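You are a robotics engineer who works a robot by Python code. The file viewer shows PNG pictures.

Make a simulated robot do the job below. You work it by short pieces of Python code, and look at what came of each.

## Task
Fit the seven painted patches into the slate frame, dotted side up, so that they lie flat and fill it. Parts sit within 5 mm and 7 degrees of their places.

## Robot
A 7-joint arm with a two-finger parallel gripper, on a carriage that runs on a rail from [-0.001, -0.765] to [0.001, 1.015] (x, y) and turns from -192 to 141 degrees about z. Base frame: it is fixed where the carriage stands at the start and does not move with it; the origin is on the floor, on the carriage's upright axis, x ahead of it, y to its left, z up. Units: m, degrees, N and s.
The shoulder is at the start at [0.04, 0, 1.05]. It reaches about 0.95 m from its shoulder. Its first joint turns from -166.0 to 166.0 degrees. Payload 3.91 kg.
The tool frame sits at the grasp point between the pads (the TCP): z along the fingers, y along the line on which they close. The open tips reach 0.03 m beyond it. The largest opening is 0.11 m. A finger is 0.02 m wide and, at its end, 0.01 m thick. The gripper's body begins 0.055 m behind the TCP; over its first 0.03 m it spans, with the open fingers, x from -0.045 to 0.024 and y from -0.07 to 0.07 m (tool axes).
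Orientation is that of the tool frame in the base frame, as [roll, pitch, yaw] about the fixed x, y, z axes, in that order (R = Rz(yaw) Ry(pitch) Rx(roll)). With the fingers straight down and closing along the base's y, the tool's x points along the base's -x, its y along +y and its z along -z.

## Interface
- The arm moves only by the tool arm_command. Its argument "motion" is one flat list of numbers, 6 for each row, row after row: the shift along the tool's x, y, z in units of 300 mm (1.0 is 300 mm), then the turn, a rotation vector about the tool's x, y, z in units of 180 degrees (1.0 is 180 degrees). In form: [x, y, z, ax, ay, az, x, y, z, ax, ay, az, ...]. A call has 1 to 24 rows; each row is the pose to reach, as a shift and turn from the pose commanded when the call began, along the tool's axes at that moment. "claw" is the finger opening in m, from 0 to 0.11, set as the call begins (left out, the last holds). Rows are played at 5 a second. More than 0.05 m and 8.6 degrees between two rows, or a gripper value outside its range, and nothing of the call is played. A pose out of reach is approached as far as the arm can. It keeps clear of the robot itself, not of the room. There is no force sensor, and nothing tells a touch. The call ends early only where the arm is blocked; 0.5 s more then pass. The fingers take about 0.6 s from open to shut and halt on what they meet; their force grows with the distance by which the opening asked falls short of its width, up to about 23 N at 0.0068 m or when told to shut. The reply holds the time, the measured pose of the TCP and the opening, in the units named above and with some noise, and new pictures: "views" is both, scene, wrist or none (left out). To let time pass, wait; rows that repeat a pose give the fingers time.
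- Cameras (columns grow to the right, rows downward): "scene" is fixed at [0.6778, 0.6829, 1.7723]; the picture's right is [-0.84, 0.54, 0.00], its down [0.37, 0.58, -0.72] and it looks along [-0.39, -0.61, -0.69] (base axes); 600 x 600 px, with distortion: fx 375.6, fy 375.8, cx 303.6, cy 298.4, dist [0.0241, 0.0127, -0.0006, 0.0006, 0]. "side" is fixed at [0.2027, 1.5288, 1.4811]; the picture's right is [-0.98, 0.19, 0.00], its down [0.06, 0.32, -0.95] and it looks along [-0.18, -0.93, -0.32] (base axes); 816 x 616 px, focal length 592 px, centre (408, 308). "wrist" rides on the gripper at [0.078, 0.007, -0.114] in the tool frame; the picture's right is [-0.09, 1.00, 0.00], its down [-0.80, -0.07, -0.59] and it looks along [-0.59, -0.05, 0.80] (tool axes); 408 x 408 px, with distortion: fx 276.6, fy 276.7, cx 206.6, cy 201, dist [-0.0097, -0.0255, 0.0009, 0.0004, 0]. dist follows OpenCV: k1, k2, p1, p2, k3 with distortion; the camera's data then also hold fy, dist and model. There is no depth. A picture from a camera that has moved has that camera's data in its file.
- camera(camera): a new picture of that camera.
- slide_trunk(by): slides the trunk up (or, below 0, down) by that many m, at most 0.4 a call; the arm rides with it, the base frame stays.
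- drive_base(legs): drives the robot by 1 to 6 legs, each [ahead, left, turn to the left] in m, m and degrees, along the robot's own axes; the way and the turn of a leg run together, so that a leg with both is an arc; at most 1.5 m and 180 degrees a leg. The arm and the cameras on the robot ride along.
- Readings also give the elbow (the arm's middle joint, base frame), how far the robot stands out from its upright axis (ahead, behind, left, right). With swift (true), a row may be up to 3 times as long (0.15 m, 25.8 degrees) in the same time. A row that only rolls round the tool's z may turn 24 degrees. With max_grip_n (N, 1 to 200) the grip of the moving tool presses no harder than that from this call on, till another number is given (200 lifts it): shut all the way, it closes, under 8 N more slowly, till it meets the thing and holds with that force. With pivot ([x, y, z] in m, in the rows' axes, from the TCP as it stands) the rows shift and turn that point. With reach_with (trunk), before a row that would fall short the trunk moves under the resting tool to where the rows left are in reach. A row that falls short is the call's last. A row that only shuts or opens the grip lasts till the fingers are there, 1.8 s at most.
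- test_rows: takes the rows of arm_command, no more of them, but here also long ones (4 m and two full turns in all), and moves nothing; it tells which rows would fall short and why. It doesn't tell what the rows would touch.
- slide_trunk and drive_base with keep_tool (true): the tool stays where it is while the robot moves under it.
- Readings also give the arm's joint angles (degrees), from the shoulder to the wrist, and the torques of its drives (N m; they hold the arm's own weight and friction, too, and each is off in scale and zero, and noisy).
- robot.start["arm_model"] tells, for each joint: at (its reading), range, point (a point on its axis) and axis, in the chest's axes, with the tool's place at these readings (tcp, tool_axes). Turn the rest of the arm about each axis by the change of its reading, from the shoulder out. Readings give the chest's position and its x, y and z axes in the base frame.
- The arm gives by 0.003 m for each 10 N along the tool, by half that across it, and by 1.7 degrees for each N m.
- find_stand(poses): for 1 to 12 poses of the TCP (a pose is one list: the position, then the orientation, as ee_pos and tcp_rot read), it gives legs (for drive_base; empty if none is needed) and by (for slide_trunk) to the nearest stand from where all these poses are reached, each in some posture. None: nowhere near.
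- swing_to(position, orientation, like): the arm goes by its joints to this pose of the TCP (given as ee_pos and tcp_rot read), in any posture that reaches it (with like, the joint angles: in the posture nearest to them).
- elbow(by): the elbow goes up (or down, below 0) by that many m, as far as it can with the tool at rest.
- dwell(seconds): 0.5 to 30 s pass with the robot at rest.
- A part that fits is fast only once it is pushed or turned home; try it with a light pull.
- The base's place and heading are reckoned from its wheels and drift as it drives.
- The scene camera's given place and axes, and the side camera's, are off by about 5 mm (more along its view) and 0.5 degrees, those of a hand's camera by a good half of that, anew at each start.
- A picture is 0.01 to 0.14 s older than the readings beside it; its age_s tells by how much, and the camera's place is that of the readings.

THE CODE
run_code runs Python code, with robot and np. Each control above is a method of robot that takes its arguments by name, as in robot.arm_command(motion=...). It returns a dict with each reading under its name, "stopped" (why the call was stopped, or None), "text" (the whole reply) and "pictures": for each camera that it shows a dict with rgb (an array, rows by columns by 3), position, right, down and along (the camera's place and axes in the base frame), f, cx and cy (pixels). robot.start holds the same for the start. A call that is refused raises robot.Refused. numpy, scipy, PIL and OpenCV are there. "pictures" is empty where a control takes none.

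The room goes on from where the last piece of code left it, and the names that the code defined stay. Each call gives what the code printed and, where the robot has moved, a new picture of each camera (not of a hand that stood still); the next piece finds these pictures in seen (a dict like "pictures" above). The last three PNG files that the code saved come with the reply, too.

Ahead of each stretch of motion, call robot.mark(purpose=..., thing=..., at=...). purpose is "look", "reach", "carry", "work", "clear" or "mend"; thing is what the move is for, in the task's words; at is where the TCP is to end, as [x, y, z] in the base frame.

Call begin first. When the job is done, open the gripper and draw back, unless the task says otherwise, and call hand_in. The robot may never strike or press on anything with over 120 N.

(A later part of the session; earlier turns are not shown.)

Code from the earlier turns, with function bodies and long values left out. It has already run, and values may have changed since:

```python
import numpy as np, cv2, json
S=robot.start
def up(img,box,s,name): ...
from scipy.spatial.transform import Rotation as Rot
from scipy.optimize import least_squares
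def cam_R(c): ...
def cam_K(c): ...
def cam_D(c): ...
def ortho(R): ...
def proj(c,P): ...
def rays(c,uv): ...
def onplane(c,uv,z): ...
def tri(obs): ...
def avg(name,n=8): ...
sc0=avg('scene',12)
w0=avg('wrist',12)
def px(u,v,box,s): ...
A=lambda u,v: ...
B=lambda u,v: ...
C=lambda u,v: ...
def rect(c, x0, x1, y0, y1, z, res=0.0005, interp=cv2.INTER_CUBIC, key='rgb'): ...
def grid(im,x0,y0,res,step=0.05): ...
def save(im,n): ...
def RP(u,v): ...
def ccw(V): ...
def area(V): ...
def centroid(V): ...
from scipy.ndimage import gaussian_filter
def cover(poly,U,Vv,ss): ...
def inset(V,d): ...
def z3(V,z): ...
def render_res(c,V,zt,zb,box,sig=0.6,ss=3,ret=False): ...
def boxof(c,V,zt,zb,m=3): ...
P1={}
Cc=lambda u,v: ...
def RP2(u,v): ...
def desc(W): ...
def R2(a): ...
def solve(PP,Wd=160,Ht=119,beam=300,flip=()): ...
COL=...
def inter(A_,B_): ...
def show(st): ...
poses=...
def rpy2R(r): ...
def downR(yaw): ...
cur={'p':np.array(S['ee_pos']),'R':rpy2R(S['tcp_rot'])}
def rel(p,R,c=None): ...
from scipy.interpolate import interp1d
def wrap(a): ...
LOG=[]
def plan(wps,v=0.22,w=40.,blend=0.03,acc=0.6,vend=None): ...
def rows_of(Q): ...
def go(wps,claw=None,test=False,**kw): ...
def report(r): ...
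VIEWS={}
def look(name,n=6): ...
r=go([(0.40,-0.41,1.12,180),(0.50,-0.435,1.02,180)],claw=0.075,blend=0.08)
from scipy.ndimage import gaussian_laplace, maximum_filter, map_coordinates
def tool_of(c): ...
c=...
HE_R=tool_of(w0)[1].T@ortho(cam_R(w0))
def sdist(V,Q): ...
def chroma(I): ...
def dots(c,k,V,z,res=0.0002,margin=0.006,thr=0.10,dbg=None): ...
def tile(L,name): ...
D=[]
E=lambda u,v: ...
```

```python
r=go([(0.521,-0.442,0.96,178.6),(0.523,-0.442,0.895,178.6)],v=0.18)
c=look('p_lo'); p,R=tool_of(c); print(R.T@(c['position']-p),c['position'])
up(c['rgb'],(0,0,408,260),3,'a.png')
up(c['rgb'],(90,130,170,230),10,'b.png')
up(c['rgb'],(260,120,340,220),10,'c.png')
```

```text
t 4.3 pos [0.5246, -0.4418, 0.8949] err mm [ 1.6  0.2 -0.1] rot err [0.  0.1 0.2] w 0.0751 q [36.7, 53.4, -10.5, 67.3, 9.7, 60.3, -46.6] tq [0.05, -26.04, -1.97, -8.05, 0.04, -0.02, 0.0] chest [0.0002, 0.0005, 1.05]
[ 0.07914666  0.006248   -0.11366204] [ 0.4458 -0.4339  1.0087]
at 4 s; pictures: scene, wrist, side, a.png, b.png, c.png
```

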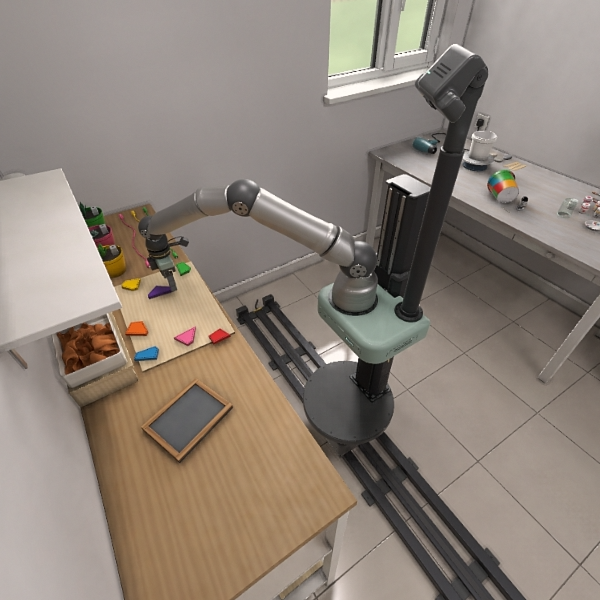

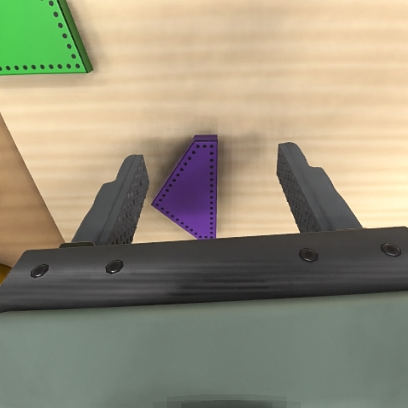

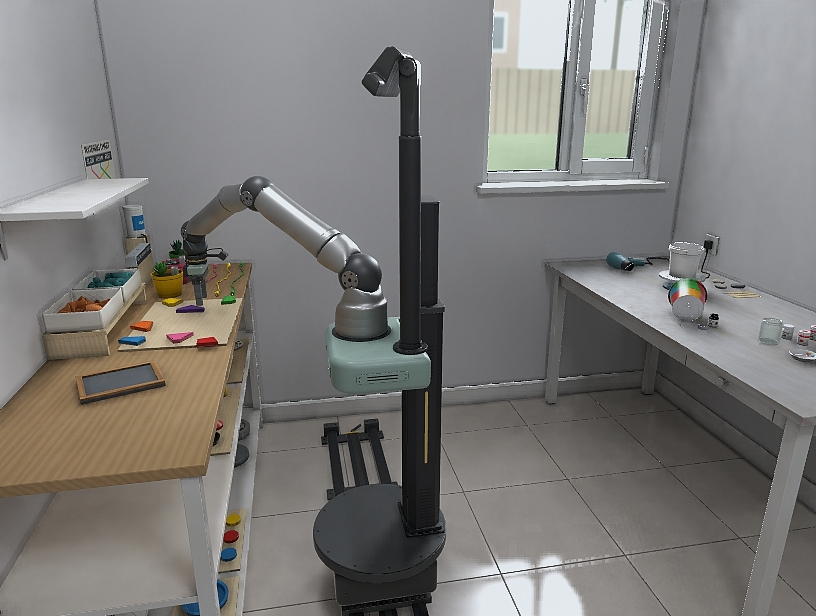

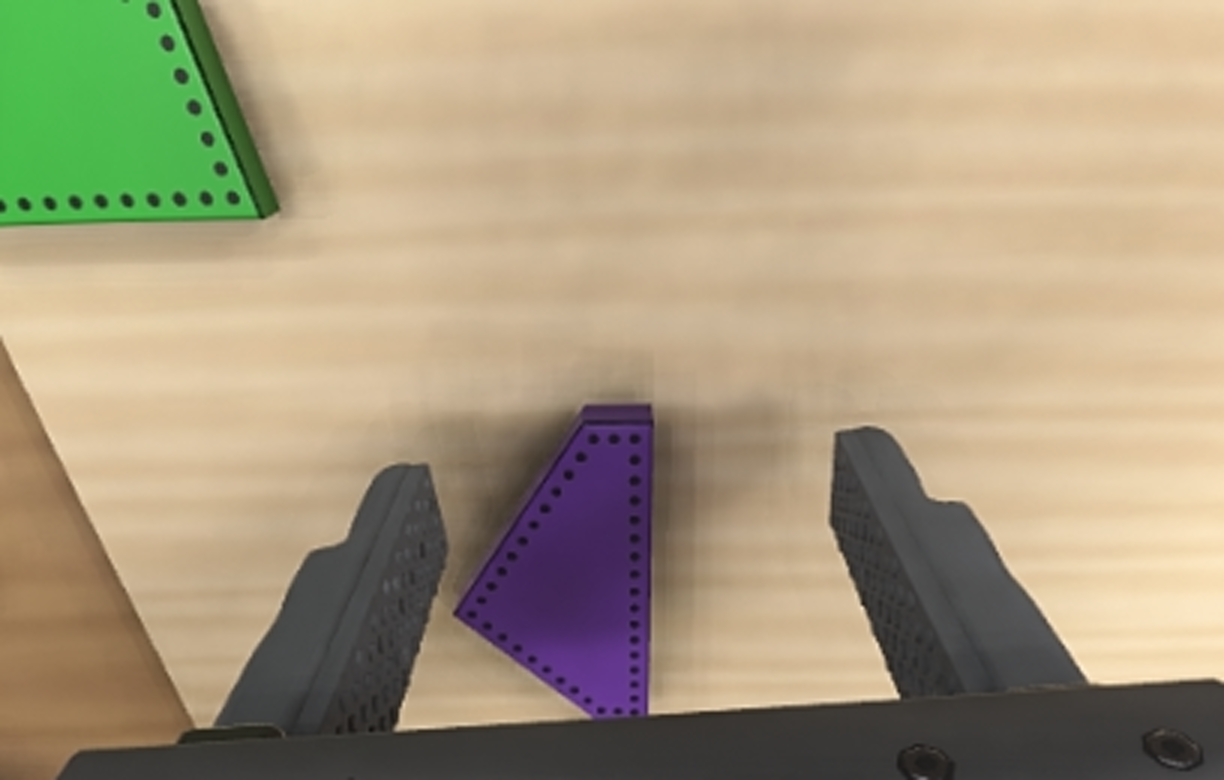

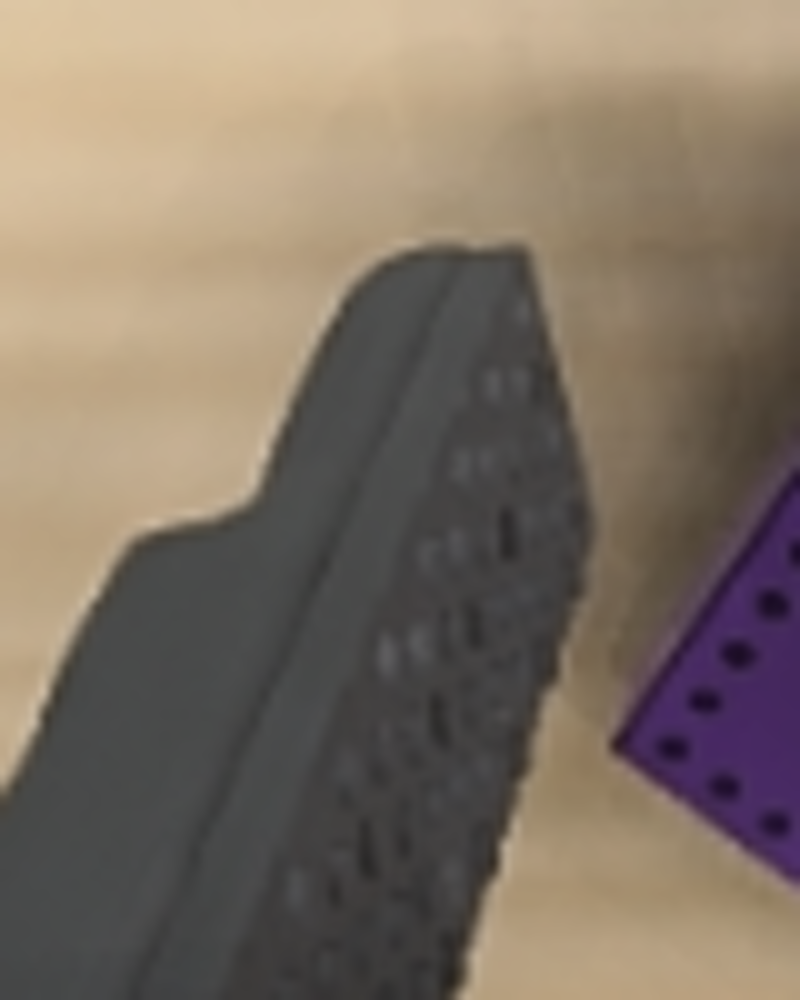

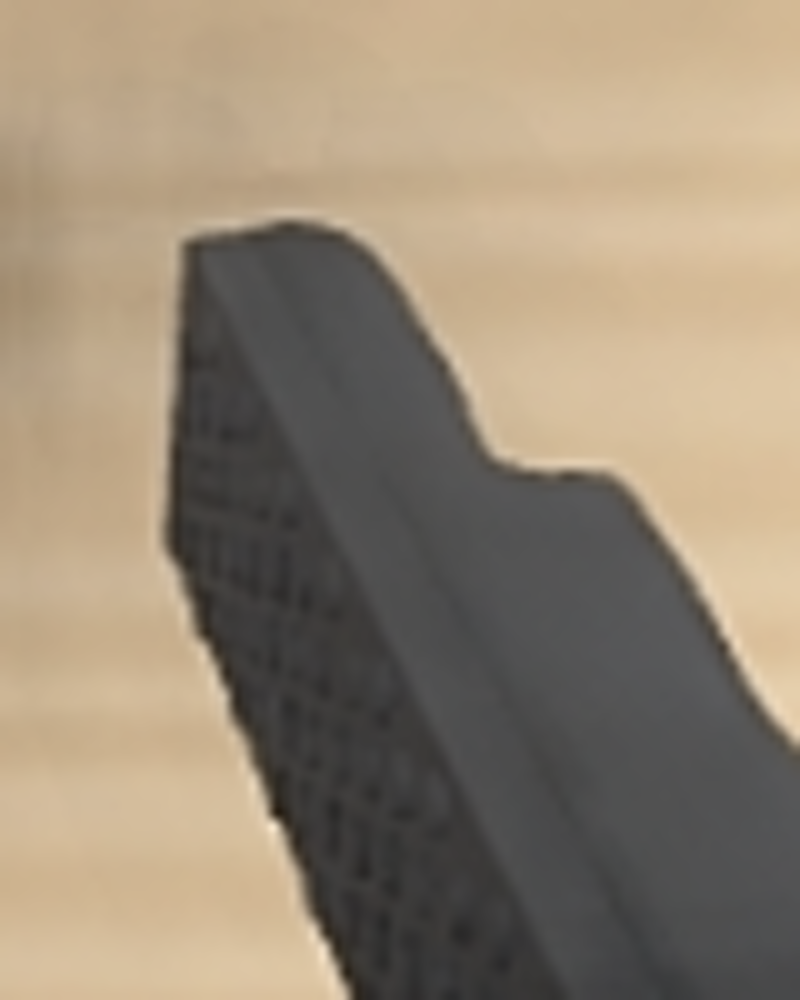

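```python
KW=cam_K(w0);DW=cam_D(w0)
def undist(uv): return cv2.undistortPoints(np.array(uv,float).reshape(-1,1,2),KW,DW).reshape(-1,2)
def rod(v): return cv2.Rodrigues(np.array(v,float))[0]
X={}      # parameter blocks (m, rad)
PRI={}    # priors: name -> (mean, sigma)
FAC={}    # factors: name -> (blocks, fn)
def addp(n,v,sig=None,mean=None):
    X[n]=np.array(v,float).ravel().copy()
    if sig is not None: PRI[n]=(X[n].copy() if mean is None else np.array(mean,float),np.broadcast_to(np.array(sig,float),X[n].shape).copy())
G_t=np.array([0.0785,0.0066,-0.1135]); G_R=HE_R.copy()
addp('he',np.zeros(6),[.003]*3+[np.radians(.35)]*3)
T0={}
def addview(n):
    c=VIEWS[n]; p,R=tool_of(c)
    R2_=ortho(cam_R(c))@G_R.T; p2=c['position']-R2_@G_t
    Rm=ortho(R*0.4+R2_*0.6)
    T0[n]=((p+p2)/2,Rm)
    addp('v_'+n,np.zeros(6),[.0004]*3+[np.radians(.05)]*3)
def toolpose(n,v=None):
    v=X['v_'+n] if v is None else v
    p,R=T0[n]; return p+v[:3],rod(v[3:])@R
def mount(he=None):
    he=X['he'] if he is None else he
    return G_t+he[:3],rod(he[3:])@G_R
def campose(n,v=None,he=None):
    p,R=toolpose(n,v);t,Rc=mount(he); return p+R@t,R@Rc
def CAM(n):
    c=dict(VIEWS[n]);p,R=campose(n);c['position']=p;c['right'],c['down'],c['along']=R.T;return c
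def nproj(P,p,R):
    q=(P-p)@R; return q[:,:2]/q[:,2:]
F_=276.6
def BA(free=None,it=6,verbose=True):
    names=[n for n in X if free is None or free(n)]; off={};N=0
    for n in names: off[n]=N;N+=len(X[n])
    for _ in range(it):
        H=np.zeros((N,N));g=np.zeros(N)
        for n in names:
            if n in PRI:
                m,s=PRI[n];i=np.arange(off[n],off[n]+len(m));H[i,i]+=1/s**2;g[i]+=(X[n]-m)/s**2
        for fn,(bl,f,sig) in FAC.items():
            fb=[j for j,b in enumerate(bl) if b in off]
            if not fb: continue
            a=[X[b].copy() for b in bl];r0=f(*a)/sig
            if len(r0)==0: continue
            wt=1/np.sqrt(1+(r0/2)**2);J=[];idx=[]
            for j in fb:
                for q in range(len(a[j])):
                    a[j][q]+=1e-6;J.append((f(*a)/sig-r0)/1e-6*wt);a[j][q]-=1e-6;idx.append(off[bl[j]]+q)
            J=np.array(J);H[np.ix_(idx,idx)]+=J@J.T;g[idx]+=J@(r0*wt)
        H[np.diag_indices(N)]+=1.
        d=-np.linalg.solve(H,g)
        for n in names: X[n]+=d[off[n]:off[n]+len(X[n])]
        if np.abs(d).max()<5e-6: break
    global COV,OFF
    COV=np.linalg.inv(H);OFF=off
def sd(n): return np.sqrt(np.diag(COV)[OFF[n]:OFF[n]+len(X[n])])
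def resid(pat=''):
    for fn,(bl,f,sig) in FAC.items():
        if pat in fn:
            r=f(*[X[b] for b in bl]); print('  %s n=%d mean %.2f rms %.2f'%(fn,len(r),r.mean() if len(r) else 0,np.sqrt((r**2).mean()) if len(r) else 0))
ND={}
def dotW(k):
    n=len(ND[k]);W=[]
    for i,m in enumerate(ND[k]):
        for j in range(m):
            w=np.zeros(n);w[i]=1-j/m;w[(i+1)%n]=j/m;W.append(w)
    return np.array(W)
# state: resting -> blocks 's_'+name (x,y,theta), z block ; held -> 'h_'+name (6 dof in the tool frame)
ST={}
FLIP=np.diag([1.,-1,-1])
def rest_pts(L,s,z,dz=0): return z3(L@R2(s[2]).T+s[:2],z[0]+dz)
def held_pts(L,h,dz=0): return z3(L,dz)@(rod([h[3],h[4],0])@FLIP@rod([0,0,h[5]])).T+h[:3]
def world_pts(st,view,L,dz=0):
    k,kind,zb=ST[st]
    if kind=='rest': return rest_pts(L,X[st],X[zb],dz)
    p,R=toolpose(view); return held_pts(L,X[st],dz)@R.T+p
def Dv(k): return X['D_'+k].reshape(-1,2)
addp('inset',[0.0038],0.001); addp('thick',[0.012],0.003); addp('zboard',[0.837],0.01)
def outline(k): return inset(Dv(k),-X['inset'][0])
def icp(model,pts,it=15,trans_search=0.012,rot=True):
    best=None
    for dx in np.arange(-trans_search,trans_search+1e-9,0.001):
        for dy in np.arange(-trans_search,trans_search+1e-9,0.001):
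            d=np.linalg.norm(pts[:,None]-(model+[dx,dy])[None],axis=2).min(1)
            s=np.minimum(d,0.002).sum()
            if best is None or s<best[0]: best=(s,dx,dy)
    R=np.eye(2);t=np.array(best[1:]);
    for _ in range(it):
        M=model@R.T+t;d=np.linalg.norm(pts[:,None]-M[None],axis=2);j=d.argmin(1);ok=d.min(1)<0.002
        if ok.sum()<3: break
        a=model[j[ok]];b=pts[ok];am=a.mean(0);bm=b.mean(0);Hh=(a-am).T@(b-bm)
        th=np.arctan2(Hh[0,1]-Hh[1,0],Hh[0,0]+Hh[1,1]) if rot else 0;R=R2(th);t=bm-R@am
    return R,t
def dense(V,step=0.0007):
    return np.vstack([np.linspace(V[i],V[(i+1)%len(V)],max(2,int(np.linalg.norm(V[(i+1)%len(V)]-V[i])/step)),endpoint=False) for i in range(len(V))])
def segd(P,a,b):
    e=b-a;t=np.clip((P-a)@e/(e@e),0,1);return np.linalg.norm(P-a-t[:,None]*e,axis=1)
def newpiece(k,pts,V):
    D0=inset(V,X['inset'][0]);R,t=icp(dense(D0),pts,trans_search=0.014);D0=D0@R.T+t;n=len(D0)
    for tol in(0.004,0.002,0.001):
        def f(p):
            D=p.reshape(-1,2);d=np.min([segd(pts,D[i],D[(i+1)%n]) for i in range(n)],0)
            return np.r_[d/0.0002,(p-D0.ravel())/0.003]
        D1=least_squares(f,D0.ravel() if tol==0.004 else D1.ravel(),loss='soft_l1',f_scale=tol/0.001,x_scale=1e-3).x.reshape(-1,2)
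    for i in range(n):
        d=np.linalg.norm(pts-D1[i],axis=1)
        if d.min()<0.002: D1[i]=pts[d.argmin()]
    N=[]
    for i in range(n):
        a,b=D1[i],D1[(i+1)%n];L=np.linalg.norm(b-a);q=pts[segd(pts,a,b)<0.001];tt=(q-a)@(b-a)/L**2
        cand=sorted({max(1,int(round(L/s))) for s in np.linspace(0.0042,0.0062,20)})
        sc=[np.mean(np.abs(tt*m-np.round(tt*m))*L/m) if len(tt) else 0 for m in cand]
        sc=np.array(sc)+1e-5*np.abs(np.array(cand)-L/0.0051)
        N.append(cand[int(np.argmin(sc))])
    ND[k]=N;c0=centroid(D1)
    addp('D_'+k,D1-c0,0.003);addp('s_'+k,[*c0,0],[0.01,0.01,0.1]);ST['s_'+k]=(k,'rest','zboard')
    print(k,N,np.round(np.linalg.norm(np.roll(D1,-1,0)-D1,axis=1)*1000/N,2))
def add_dots(view,st,search=0.002,dbg=None,thr=0.05):
    k,kind,zb=ST[st];c=CAM(view);W=dotW(k)
    O=world_pts(st,view,outline(k));z=O[:,2].mean()
    pts,uv=dots(c,k,ccw(O[:,:2]),z,thr=thr,margin=search+0.001,dbg=dbg)
    if len(pts)<3: print('few dots',view,st);return 0
    M=onplane(c,proj(c,world_pts(st,view,W@Dv(k))),z)[:,:2]
    R,t=icp(M,pts,trans_search=search);M=M@R.T+t
    d=np.linalg.norm(pts[:,None]-M[None],axis=2);j=d.argmin(1);ok=d.min(1)<0.0013
    Wj=W[j[ok]];obs=undist(uv[ok])
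    if kind=='rest':
        def f(he,v,D,s,zz): return ((nproj(rest_pts(Wj@D.reshape(-1,2),s,zz),*campose(view,v,he))-obs)*F_).ravel()
        FAC['dots %s %s'%(view,st)]=(['he','v_'+view,'D_'+k,st,zb],f,0.2)
    else:
        def f(he,D,h): return ((nproj(held_pts(Wj@D.reshape(-1,2),h),*mount(he))-obs)*F_).ravel()
        FAC['dots %s %s'%(view,st)]=(['he','D_'+k,st],f,0.2)
    return ok.sum(),len(pts)
for n in VIEWS: addview(n)
for k in('purple','green'):
    pts,_=dots(CAM('p_hi'),k,P1[k],.837,thr=0.05,margin=0.012); newpiece(k,pts,P1[k])
D=[]
for v,s_ in[('p_hi','s_purple'),('p_hi','s_green'),('p_lo','s_purple'),('p_lo','s_green')]: print(add_dots(v,s_,0.003,D))
tile(D,'a.png')
BA();resid()
print('he',X['he'][:3]*1000,np.degrees(X['he'][3:]),'zboard',X['zboard'],sd('zboard'))
# pad corners
Lb=lambda u,v:px(u,v,(90,130),10);Rb=lambda u,v:px(u,v,(260,120),10)
pc=np.array([Lb(527,246),Lb(595,530),Rb(184,243),Rb(166,545)])
t,Rc=mount();d=np.c_[undist(pc),np.ones(4)]@Rc.T
print(t+d*((0.03-t[2])/d[:,2])[:,None])
up(w0['rgb'],(60,130,140,230),10,'b.png')
up(w0['rgb'],(290,120,370,220),10,'c.png')
```

```text
purple [9, 2, 16, 2, 11] [5.2  4.68 5.2  4.57 5.31]
green [12, 6, 3, 8, 5] [5.12 5.15 5.29 5.51 4.77]
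(np.int64(40), 40)
(np.int64(34), 34)
(np.int64(2), 11)
(np.int64(14), 14)
  dots p_hi s_purple n=80 mean 0.00 rms 0.04
  dots p_hi s_green n=68 mean -0.00 rms 0.06
  dots p_lo s_purple n=4 mean 0.09 rms 2.48
  dots p_lo s_green n=28 mean 0.00 rms 0.06
he [-0.32059715  0.16594512  0.32421612] [0.00741262 0.24883769 0.03135886] zboard [0.84092651] [0.00315542]
[[ 0.01003148 -0.03615033  0.03      ]
 [-0.00921922 -0.03630353  0.03      ]
 [ 0.00956337  0.04070404  0.03      ]
 [-0.01003671  0.04084333  0.03      ]]
at 4 s; pictures: a.png, b.png, c.png
```

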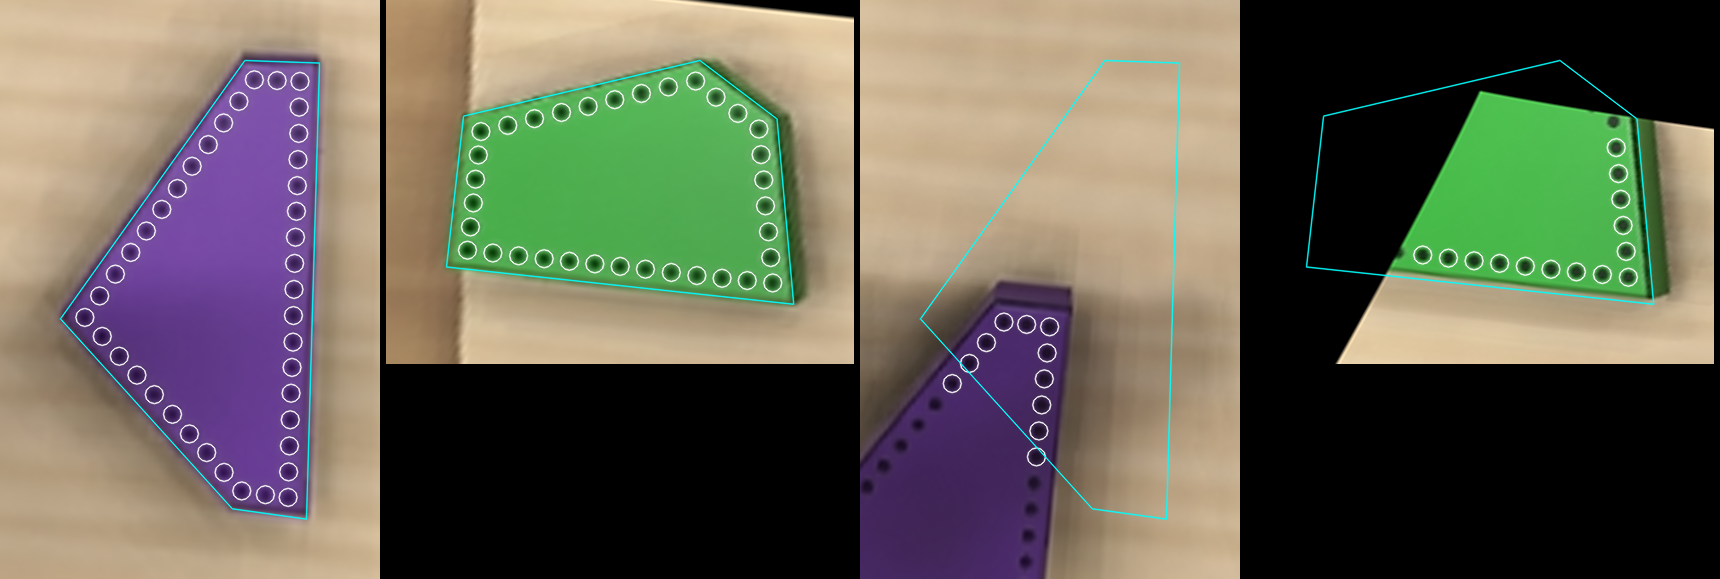

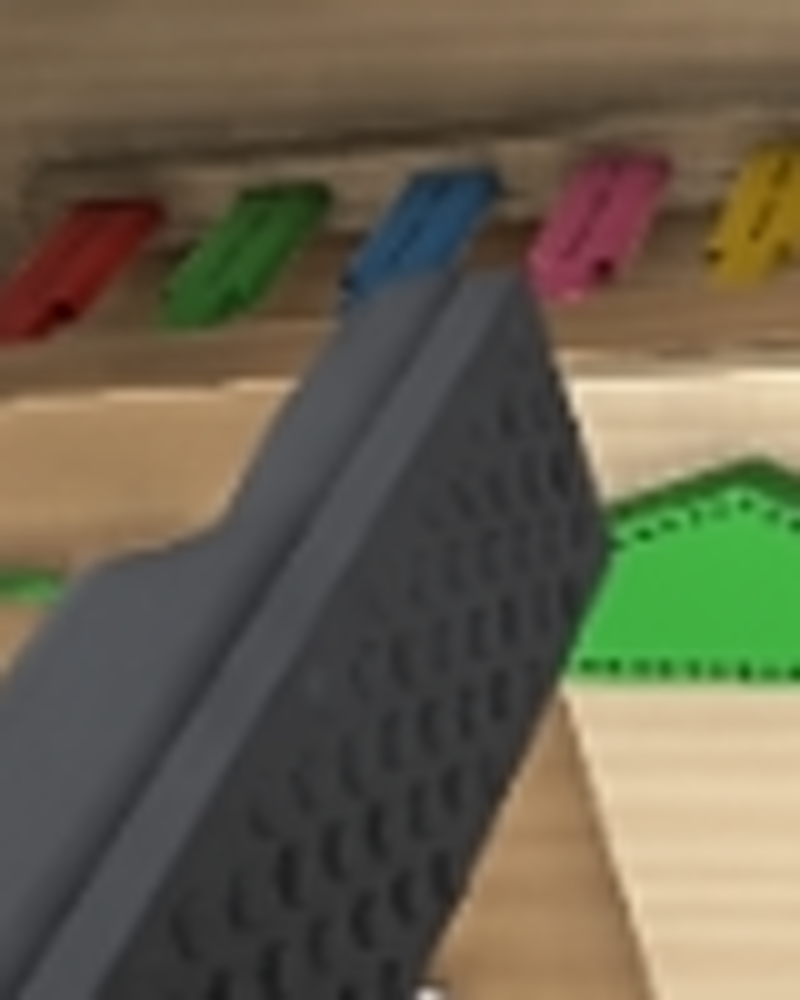

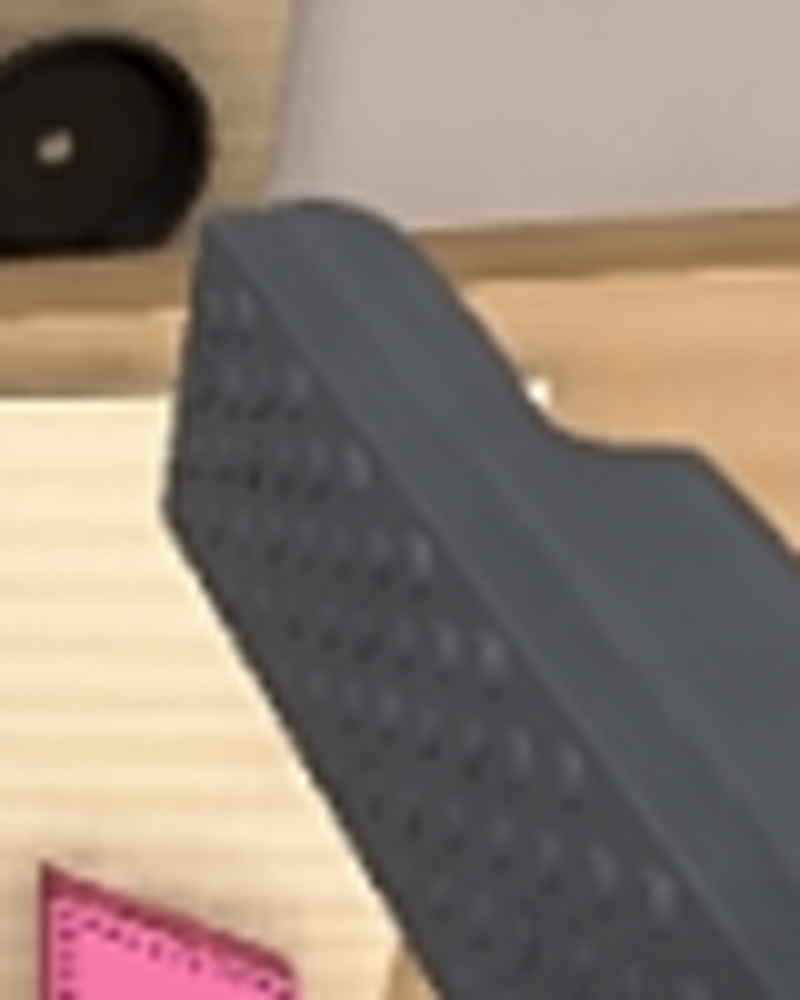

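```python
del FAC['dots p_lo s_purple']
sc1=avg('scene',6); sd1=avg('side',6)
a=rect(sc0,0.38,0.80,-0.66,0.22,0.841,0.0008);b=rect(sc1,0.38,0.80,-0.66,0.22,0.841,0.0008)
save(np.vstack([a,b]),'a.png')
up(sd1['rgb'],(110,250,245,355),8,'b.png')
c=look('p_lo2'); addview('p_lo2')
print(np.abs(c['f32']/c['f32'].mean()-VIEWS['p_lo']['f32']/VIEWS['p_lo']['f32'].mean()).mean(), c['position'])
X['he'][:]=0;X['zboard'][:]=0.837
for n in VIEWS: X['v_'+n][:]=0
def locate(view,k,st,zb,guess,search=0.012,rots=(0,)):
    c=CAM(view);O=rest_pts(outline(k),np.array(guess),X[zb])[:,:2]
    pts,_=dots(c,k,O,X[zb][0],thr=0.05,margin=search+0.003);best=None
    for dr in rots:
        g=np.array(guess,float)+[0,0,np.radians(dr)]
        M=rest_pts(dotW(k)@Dv(k),g,X[zb])[:,:2];R,t=icp(M,pts,trans_search=search)
        s=np.minimum(np.linalg.norm(pts[:,None]-(M@R.T+t)[None],axis=2).min(1),0.002).mean()
        if best is None or s<best[0]: best=(s,[*(R@g[:2]+t),g[2]+np.arctan2(R[1,0],R[0,0])])
    addp(st,best[1],[.01,.01,.1]);ST[st]=(k,'rest',zb);print(st,len(pts),'fit mm',round(best[0]*1000,2),np.round(best[1],4))
locate('p_lo','purple','s_purple2','zboard',X['s_purple']+[0.049,-0.024,0],rots=(-6,-3,0,3))
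D=[];print(add_dots('p_lo','s_purple2',dbg=D));tile(D,'c.png')
```

```text
0.002775133 [ 0.4458 -0.4339  1.0087]
s_purple2 39 fit mm 0.74 [ 0.5676 -0.4583 -0.0721]
(np.int64(38), 39)
at 4 s; pictures: a.png, b.png, c.png
```

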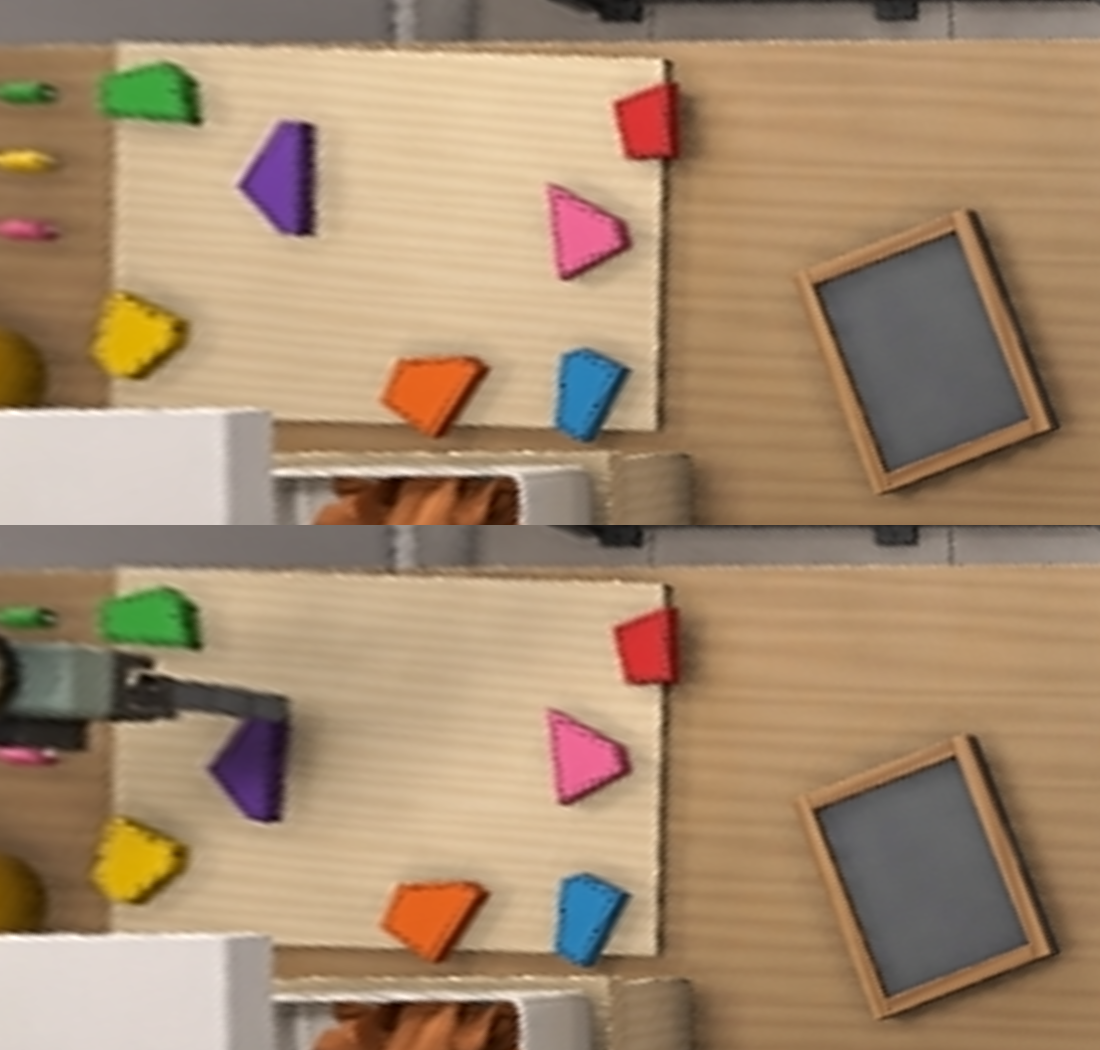

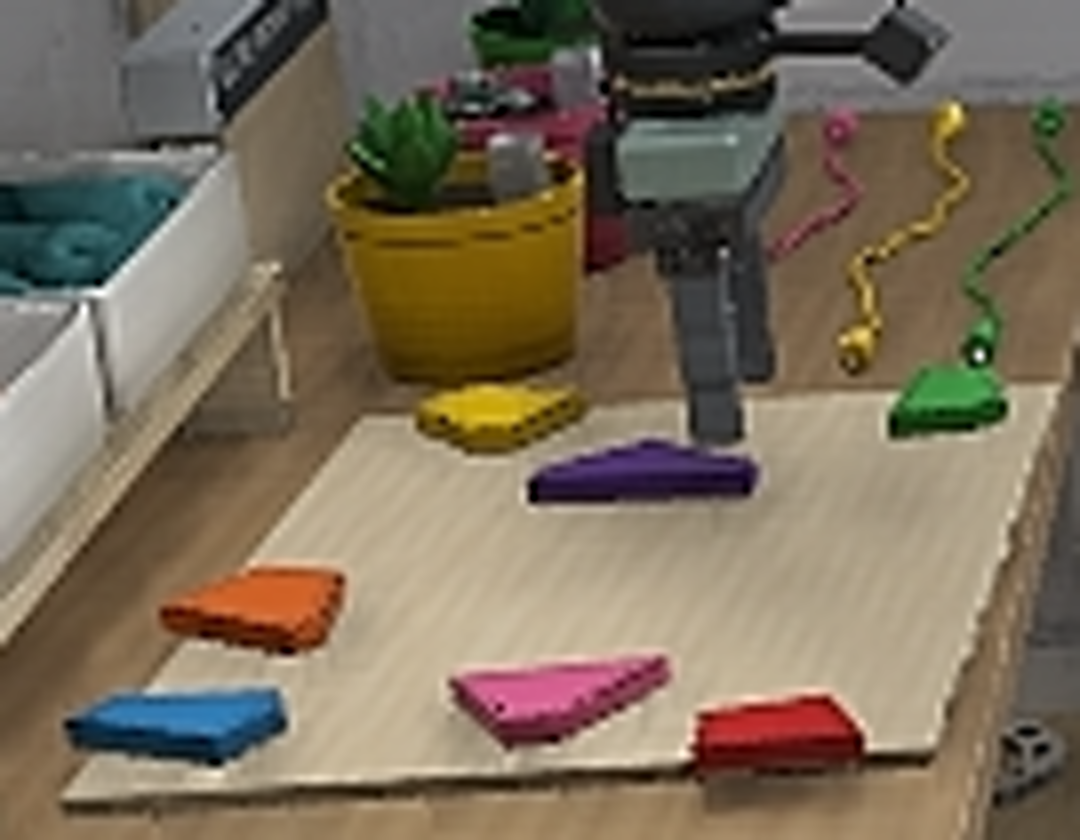

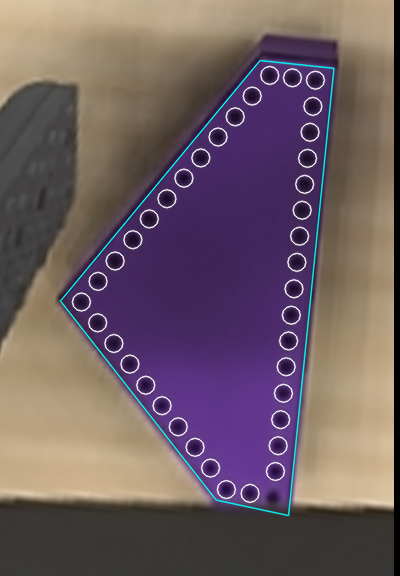

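```python
addp('pad',[0.0098,0.0,0.03],[0.0004,0.001,0.0003])
def add_pads(name,pc,w,sig=0.35):
    obs=undist(pc)
    def f(he,pad):
        a,b,z=pad;y=w/2+b
        P=np.array([[a,-y,z],[-a,-y,z],[a,y,z],[-a,y,z]])
        return ((nproj(P,*mount(he))-obs)*F_).ravel()
    FAC['pads '+name]=(['he','pad'],f,sig)
add_pads('75',pc,0.075)
Lb2=lambda u,v:px(u,v,(60,130),10);Rb2=lambda u,v:px(u,v,(290,120),10)
add_pads('110',np.array([Lb2(517,270),Lb2(610,545),Rb2(208,218),Rb2(165,510)]),0.11)
BA();resid()
def status():
    print('he',np.round(X['he'][:3]*1000,2),np.round(np.degrees(X['he'][3:]),2),'+-',np.round(sd('he')[:3]*1000,2),np.round(np.degrees(sd('he')[3:]),2))
    print({n:(np.round(X[n]*1000,2).tolist(),np.round(sd(n)*1000,2).tolist()) for n in X if n[0]=='z' or n in('inset','thick','pad','rim')})
status()
D=[]
print(add_dots('start','s_purple',0.003,D,thr=0.03),add_dots('start','s_green',0.003,D,thr=0.03))
BA();resid();status()
def overlay(view,items,box,s,name,extra=()):
    c=CAM(view);x0,y0,x1,y1=box
    im=cv2.resize(c['rgb'][y0:y1,x0:x1],None,fx=s,fy=s,interpolation=cv2.INTER_CUBIC)
    def pl(P,col):
        P=np.vstack([np.linspace(P[i],P[(i+1)%len(P)],8,endpoint=False) for i in range(len(P))])
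        uv=(proj(c,P)-[x0,y0]+.5)*s-.5;cv2.polylines(im,[np.round(uv*16).astype(np.int32)],True,col,1,cv2.LINE_AA,4)
    for st in items:
        k,kind,_=ST[st];pl(world_pts(st,view,outline(k)),(255,255,255));pl(world_pts(st,view,outline(k),-X['thick'][0]),(0,255,255))
    for P,col in extra: pl(P,col)
    save(im,name)
overlay('p_lo',['s_purple2'],(140,120,240,245),8,'a.png')
overlay('p_lo',['s_green'],(0,0,110,90),10,'b.png')
tile(D,'c.png')
```

```text
dots p_hi s_purple n=80 mean -0.00 rms 0.05
  dots p_hi s_green n=68 mean -0.00 rms 0.05
  dots p_lo s_green n=28 mean -0.00 rms 0.06
  dots p_lo s_purple2 n=76 mean 0.00 rms 0.05
  pads 75 n=8 mean -0.18 rms 0.31
  pads 110 n=8 mean 0.18 rms 0.30
he [-1.64 -2.1   2.8 ] [ 0.13  0.16 -0.19] +- [0.66 0.58 1.05] [0.17 0.16 0.12]
{'inset': ([3.8], [1.0]), 'thick': ([12.0], [3.0]), 'zboard': ([837.6], [1.6]), 'pad': ([9.41, 0.38, 29.97], [0.11, 0.33, 0.3])}
(np.int64(24), 25) (np.int64(25), 28)
  dots p_hi s_purple n=80 mean -0.00 rms 0.04
  dots p_hi s_green n=68 mean -0.00 rms 0.06
  dots p_lo s_green n=28 mean 0.00 rms 0.06
  dots p_lo s_purple2 n=76 mean 0.00 rms 0.05
  pads 75 n=8 mean -0.16 rms 0.28
  pads 110 n=8 mean 0.18 rms 0.33
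  dots start s_purple n=48 mean 0.01 rms 0.19
  dots start s_green n=50 mean 0.00 rms 0.22
he [-1.56 -2.5   2.85] [ 0.04  0.13 -0.3 ] +- [0.59 0.29 1.03] [0.1  0.09 0.08]
{'inset': ([3.8], [1.0]), 'thick': ([12.0], [3.0]), 'zboard': ([837.18], [1.2]), 'pad': ([9.43, 0.37, 29.97], [0.11, 0.33, 0.3])}
at 4 s; pictures: a.png, b.png, c.png
```

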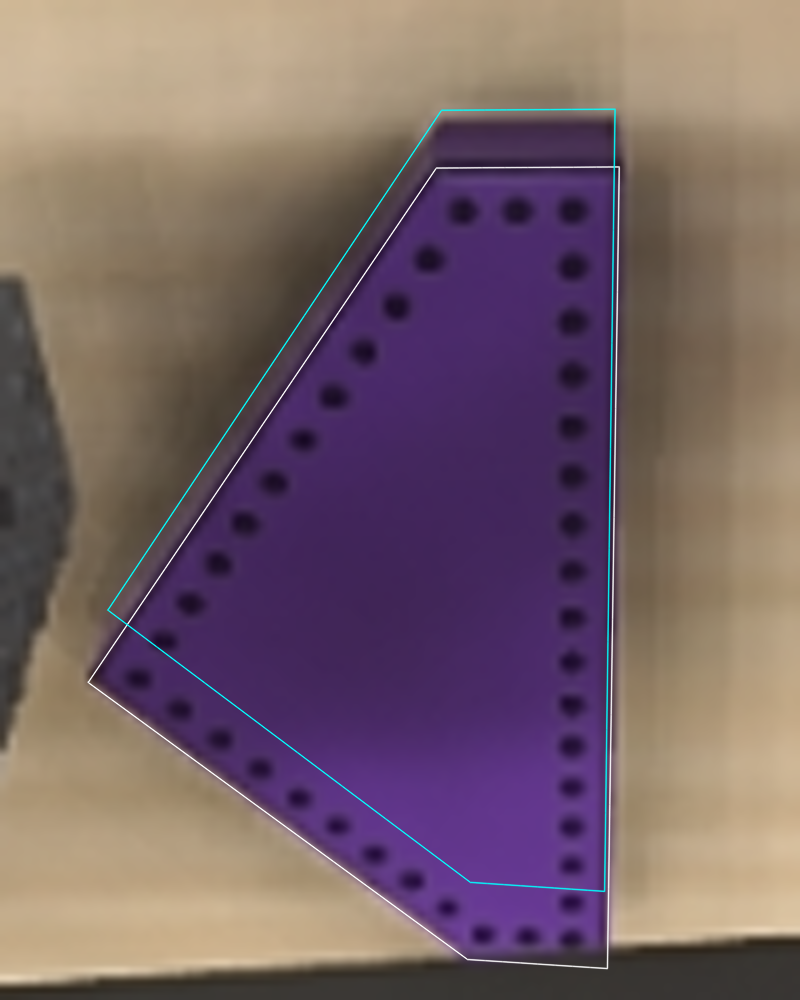

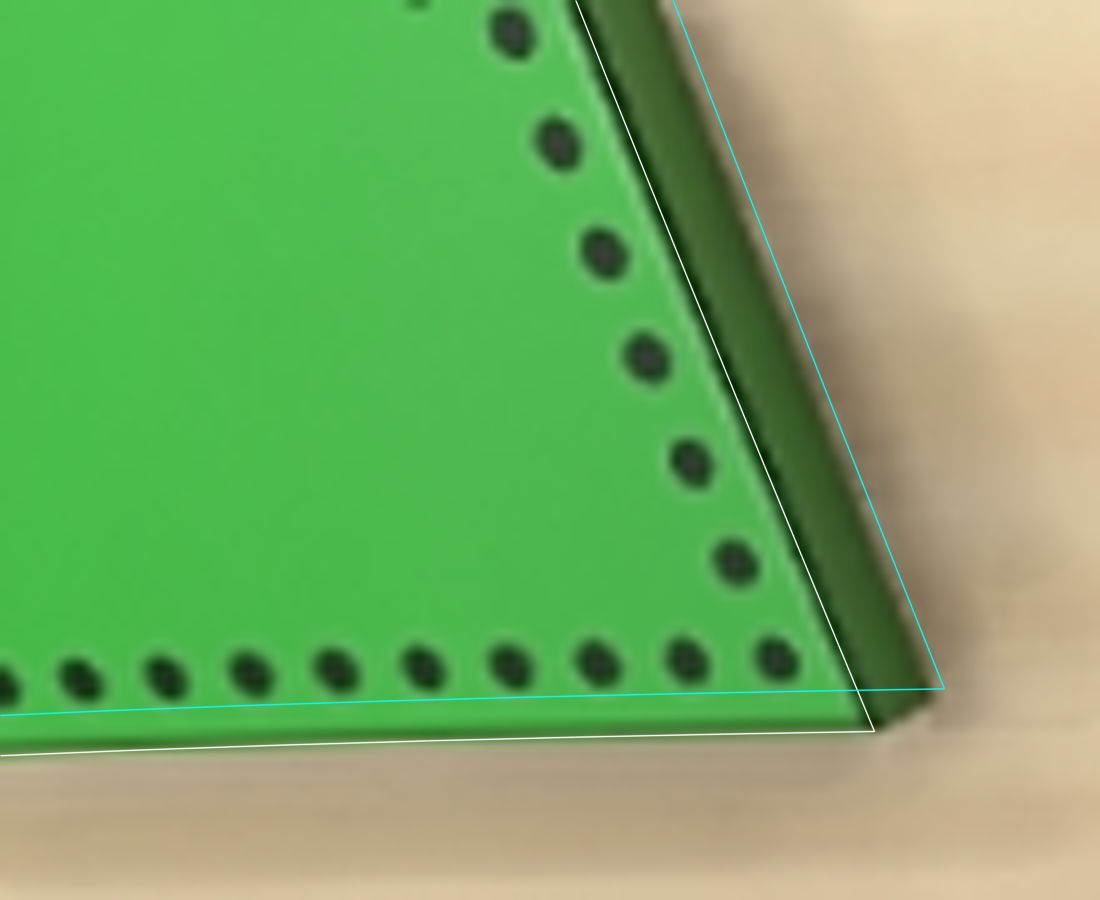

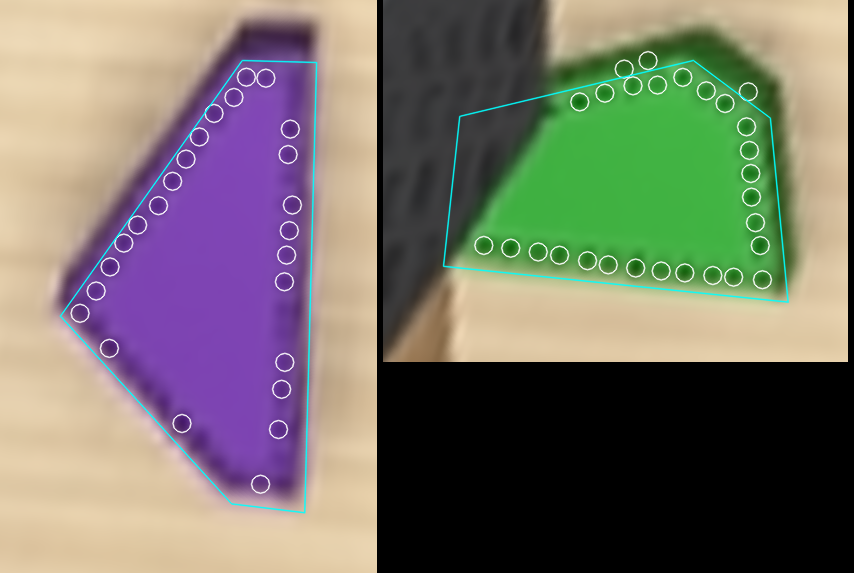

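```python
del FAC['dots start s_purple'],FAC['dots start s_green']
X['thick'][:]=0.0102;X['inset'][:]=0.0036;addp('dotz',[0.0002],0.0003)
def grip_mask_fn(view,uv,w=None):
    """True where the gripper hides the picture"""
    w=VIEWS[view]['read']['gripper_width'] if w is None else w
    t,Rc=mount();bad=uv[:,1]>(249-uv[:,0]*(249-226)/408-5)
    from scipy.spatial import ConvexHull
    for sg in(-1,1):
        P=np.array([[a,sg*(w/2+b),z] for a in(-.0115,.0115) for b,z in((-.001,.031),(.011,.031),(.011,.01),(.019,0.006),(-.001,-.05),(.02,-.05))])
        q=cv2.projectPoints(((P-t)@Rc).reshape(-1,1,3),np.zeros(3),np.zeros(3),KW,DW)[0].reshape(-1,2)
        bad|=sdist(ccw(q[ConvexHull(q).vertices]),uv)<3
    return bad|(uv.min(1)<4)|(uv.max(1)>403)
def find_edge(view,A_,B_,rng=1.6,step=2.,trim=2.5,ming=8,occl=(),sign=0):
    c=CAM(view);ends=proj(c,[A_,B_]);Lp=np.linalg.norm(ends[1]-ends[0]);n=int(min(Lp,400)/step)
    if Lp<2*trim+2 or n<2: return np.zeros((0,2))
    t=np.linspace(trim/Lp,1-trim/Lp,n);P=A_+t[:,None]*(B_-A_);uv=proj(c,P);tg=proj(c,P+(B_-A_)*1e-3)-uv
    q=(P-c['position'])@cam_R(c); good=(q[:,2]>0.02)&(np.hypot(q[:,0],q[:,1])<1.1*q[:,2])
    tg/=np.linalg.norm(tg,axis=1)[:,None];nr=np.c_[-tg[:,1],tg[:,0]]
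    ok=good&~grip_mask_fn(view,uv)
    for poly in occl: ok&=sdist(poly,uv)>rng+1.5
    uv=uv[ok];nr=nr[ok];tg=tg[ok]
    if not len(uv): return uv
    s=np.arange(-rng-.5,rng+.5001,.1);I=c['f32']
    prof=0
    for o in(-.7,0,.7):
        Q=uv[:,None]+o*tg[:,None]+s[None,:,None]*nr[:,None]
        prof=prof+cv2.remap(I,Q[...,0].astype(np.float32),Q[...,1].astype(np.float32),cv2.INTER_CUBIC)/3
    gv=prof[:,10:]-prof[:,:-10];g=np.linalg.norm(gv,axis=2)
    if sign: g=g*(np.sign(gv.sum(2))==sign)
    g=gaussian_filter(g,(0,1.5),mode='nearest');j=g.argmax(1);sm=s[5:-5]
    ok=(j>0)&(j<g.shape[1]-1)&(g.max(1)>ming)
    return (uv+sm[j][:,None]*nr)[ok]
def line_res(A_,B_,p,R,obs):
    n=np.cross((A_-p)@R,(B_-p)@R);return (obs@n[:2]+n[2])/np.hypot(n[0],n[1])*F_
def add_pedges(view,st):
    k,kind,zb=ST[st];c=CAM(view);O=outline(k);n=len(O);dz=X['dotz'][0]
    T=world_pts(st,view,O,-dz);Bm=world_pts(st,view,O,-dz-X['thick'][0]);items=[]
    for i in range(n):
        a,b=T[i],T[(i+1)%n];e=b-a;out=np.array([e[1],-e[0],0]);facing=out@(c['position']-a)>0
        ua,ub,uc=proj(c,[a,b,(Bm[i]+Bm[(i+1)%n])/2]);d=ub-ua;wd=abs(d[0]*(uc-ua)[1]-d[1]*(uc-ua)[0])/np.linalg.norm(d)
        if not facing or wd>4.5:
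            uv=find_edge(view,a,b)
            if len(uv)>2: items.append((i,0,undist(uv)))
        if facing and wd>4.5:
            uv=find_edge(view,Bm[i],Bm[(i+1)%n])
            if len(uv)>2: items.append((i,1,undist(uv)))
    for i,bt,obs in items:
        def f(he,v,D,s,zz,ins,th,dz,i=i,bt=bt,obs=obs):
            P=rest_pts(inset(D.reshape(-1,2),-ins[0]),s,zz,-dz[0]-bt*th[0]);return line_res(P[i],P[(i+1)%n],*campose(view,v,he),obs)
        FAC['edge %s %s %d%s'%(view,st,i,'tb'[bt])]=(['he','v_'+view,'D_'+k,st,zb,'inset','thick','dotz'],f,0.15*np.sqrt(len(obs)))
BA()
for v,s_ in[('p_hi','s_purple'),('p_hi','s_green'),('p_lo','s_purple2'),('p_lo','s_green')]: add_pedges(v,s_)
BA();resid();status();print(X['dotz'])
for k in ND: print(k,desc(outline(k)))
def grasp_of(st,i,along=None):
    """flat edge i on one pad, the opposite vertex on the other"""
    k=ST[st][0];O=world_pts(st,None,outline(k))[:,:2];a,b=O[i],O[(i+1)%len(O)];e=(b-a)/np.linalg.norm(b-a);nin=np.array([-e[1],e[0]])
    d=(O-a)@nin;j=d.argmax();s=(O[j]-a)@e
    print('edge len %.1f, vertex at %.1f, centroid at %.1f, width %.1f'%(np.linalg.norm(b-a)*1e3,s*1e3,(centroid(O)-a)@e*1e3,d[j]*1e3))
    if along is not None: s+=along
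    return a+e*s+nin*d[j]/2,np.degrees(np.arctan2(e[1],e[0])),d[j]
print(grasp_of('s_purple2',2))
for n in('p_hi','p_lo'): print(n,toolpose(n)[0]-VIEWS[n]['cmd'][:3],X['v_'+n]*1000)
```

```text
dots p_hi s_purple n=80 mean 0.00 rms 0.05
  dots p_hi s_green n=68 mean 0.00 rms 0.07
  dots p_lo s_green n=28 mean -0.01 rms 0.09
  dots p_lo s_purple2 n=76 mean 0.02 rms 0.06
  pads 75 n=8 mean -0.18 rms 0.30
  pads 110 n=8 mean 0.19 rms 0.31
  edge p_hi s_purple 0t n=22 mean 0.20 rms 0.22
  edge p_hi s_purple 1t n=6 mean -0.22 rms 0.23
  edge p_hi s_purple 2t n=43 mean 0.30 rms 0.34
  edge p_hi s_green 0t n=35 mean 0.34 rms 0.40
  edge p_hi s_green 3t n=24 mean 0.50 rms 0.51
  edge p_hi s_green 4t n=17 mean -0.91 rms 0.92
  edge p_lo s_purple2 0t n=24 mean -0.32 rms 0.33
  edge p_lo s_purple2 2t n=45 mean 0.41 rms 0.45
  edge p_lo s_purple2 3t n=11 mean -0.47 rms 0.47
  edge p_lo s_purple2 3b n=10 mean -0.06 rms 0.08
  edge p_lo s_green 0t n=41 mean 0.11 rms 0.18
  edge p_lo s_green 1t n=37 mean -0.31 rms 0.32
  edge p_lo s_green 1b n=29 mean 0.05 rms 0.09
he [-1.59 -1.75  2.83] [ 0.24  0.14 -0.15] +- [0.66 0.57 1.05] [0.17 0.15 0.12]
{'inset': ([3.74], [0.05]), 'thick': ([10.74], [0.24]), 'zboard': ([837.37], [1.6]), 'pad': ([9.42, 0.38, 29.97], [0.11, 0.33, 0.3])}
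[-0.00034502]
purple area 2871 L [50.8 14.7 89.9 14.8 62.7] ang [102.2 138.9  85.   90.1 123.8]
green area 2539 L [69.2 37.  19.3 47.9 30.2] ang [ 89.6  78.6 132.3 129.7 109.8]
edge len 89.9, vertex at 37.9, centroid at 44.1, width 49.8
(array([ 0.57215263, -0.46732505]), np.float64(174.34234866113178), np.float64(0.049816049044632806))
p_hi [ 0.00055693  0.00062446 -0.00046347] [-0.38050765 -0.0420477  -0.05382792 -0.25653327  0.42500592 -0.17438757]
p_lo [ 1.55309148e-03  1.45841538e-05 -3.03273689e-05] [ 0.3820505   0.0518302   0.05323735  0.2115028  -0.36833445  0.15430494]
at 4 s; pictures: none, as the robot has not moved
```

```python
for n in [n for n in FAC if n.startswith('edge')]: del FAC[n]
addp('inset',[0.0038],1e-5);addp('thick',[0.010],1e-5);addp('dotz',[0.0],1e-5)
BA();status()
def offs(view):
    p,R=toolpose(view);cm=VIEWS[view]['cmd']
    return np.r_[p-cm[:3],wrap(np.degrees(np.arctan2(R[1,0],R[0,0]))-cm[3])]
g,yaw,wd=grasp_of('s_purple2',2,0.002)
o=offs('p_lo');o[0]=0.0012;o[3]=0.1
tgt=np.r_[g,X['zboard'][0]+0.03-0.005,yaw]-o
print(tgt,o)
robot.mark(purpose='reach',thing='purple patch',at=[float(x) for x in tgt[:3]])
r=go([tgt+[0,0,0.025,0],tgt],v=0.1,blend=0.02)
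c=look('p_at');addview('p_at');print(add_dots('p_at','s_purple2',0.003));BA();resid('p_at');status();print(offs('p_at'))
overlay('p_at',['s_purple2'],(100,70,330,250),5,'a.png')
```

```text
he [-1.64 -2.1   2.81] [ 0.13  0.16 -0.19] +- [0.66 0.58 1.05] [0.17 0.16 0.12]
{'inset': ([3.8], [0.01]), 'thick': ([10.0], [0.01]), 'zboard': ([837.6], [1.6]), 'pad': ([9.41, 0.38, 29.97], [0.11, 0.33, 0.3])}
edge len 90.1, vertex at 38.0, centroid at 44.2, width 49.9
[  0.56873494  -0.46706323   0.86264241 174.28463907] [ 1.20000000e-03  8.13365576e-05 -4.25567065e-05  1.00000000e-01]
t 6.0 pos [0.5699, -0.4686, 0.8617] err mm [ 1.2 -1.5 -0.9] rot err [ 0.12  0.19 -0.08] w 0.0751 q [37.1, 65.8, -10.8, 47.8, 10.7, 67.4, -40.0] tq [-0.46, -28.7, -1.39, -8.63, 0.08, -0.07, -0.09] chest [0.0002, 0.0004, 1.05]
(np.int64(40), 40)
  dots p_at s_purple2 n=80 mean 0.00 rms 0.06
he [-1.06 -1.57  2.8 ] [ 0.28 -0.02 -0.11] +- [0.63 0.47 1.04] [0.14 0.13 0.11]
{'inset': ([3.8], [0.01]), 'thick': ([10.0], [0.01]), 'zboard': ([837.06], [1.27]), 'pad': ([9.44, 0.47, 29.97], [0.11, 0.34, 0.3])}
[ 0.00043317 -0.00029397 -0.00070636 -0.03538028]
at 6 s; pictures: scene, wrist, side, a.png
```

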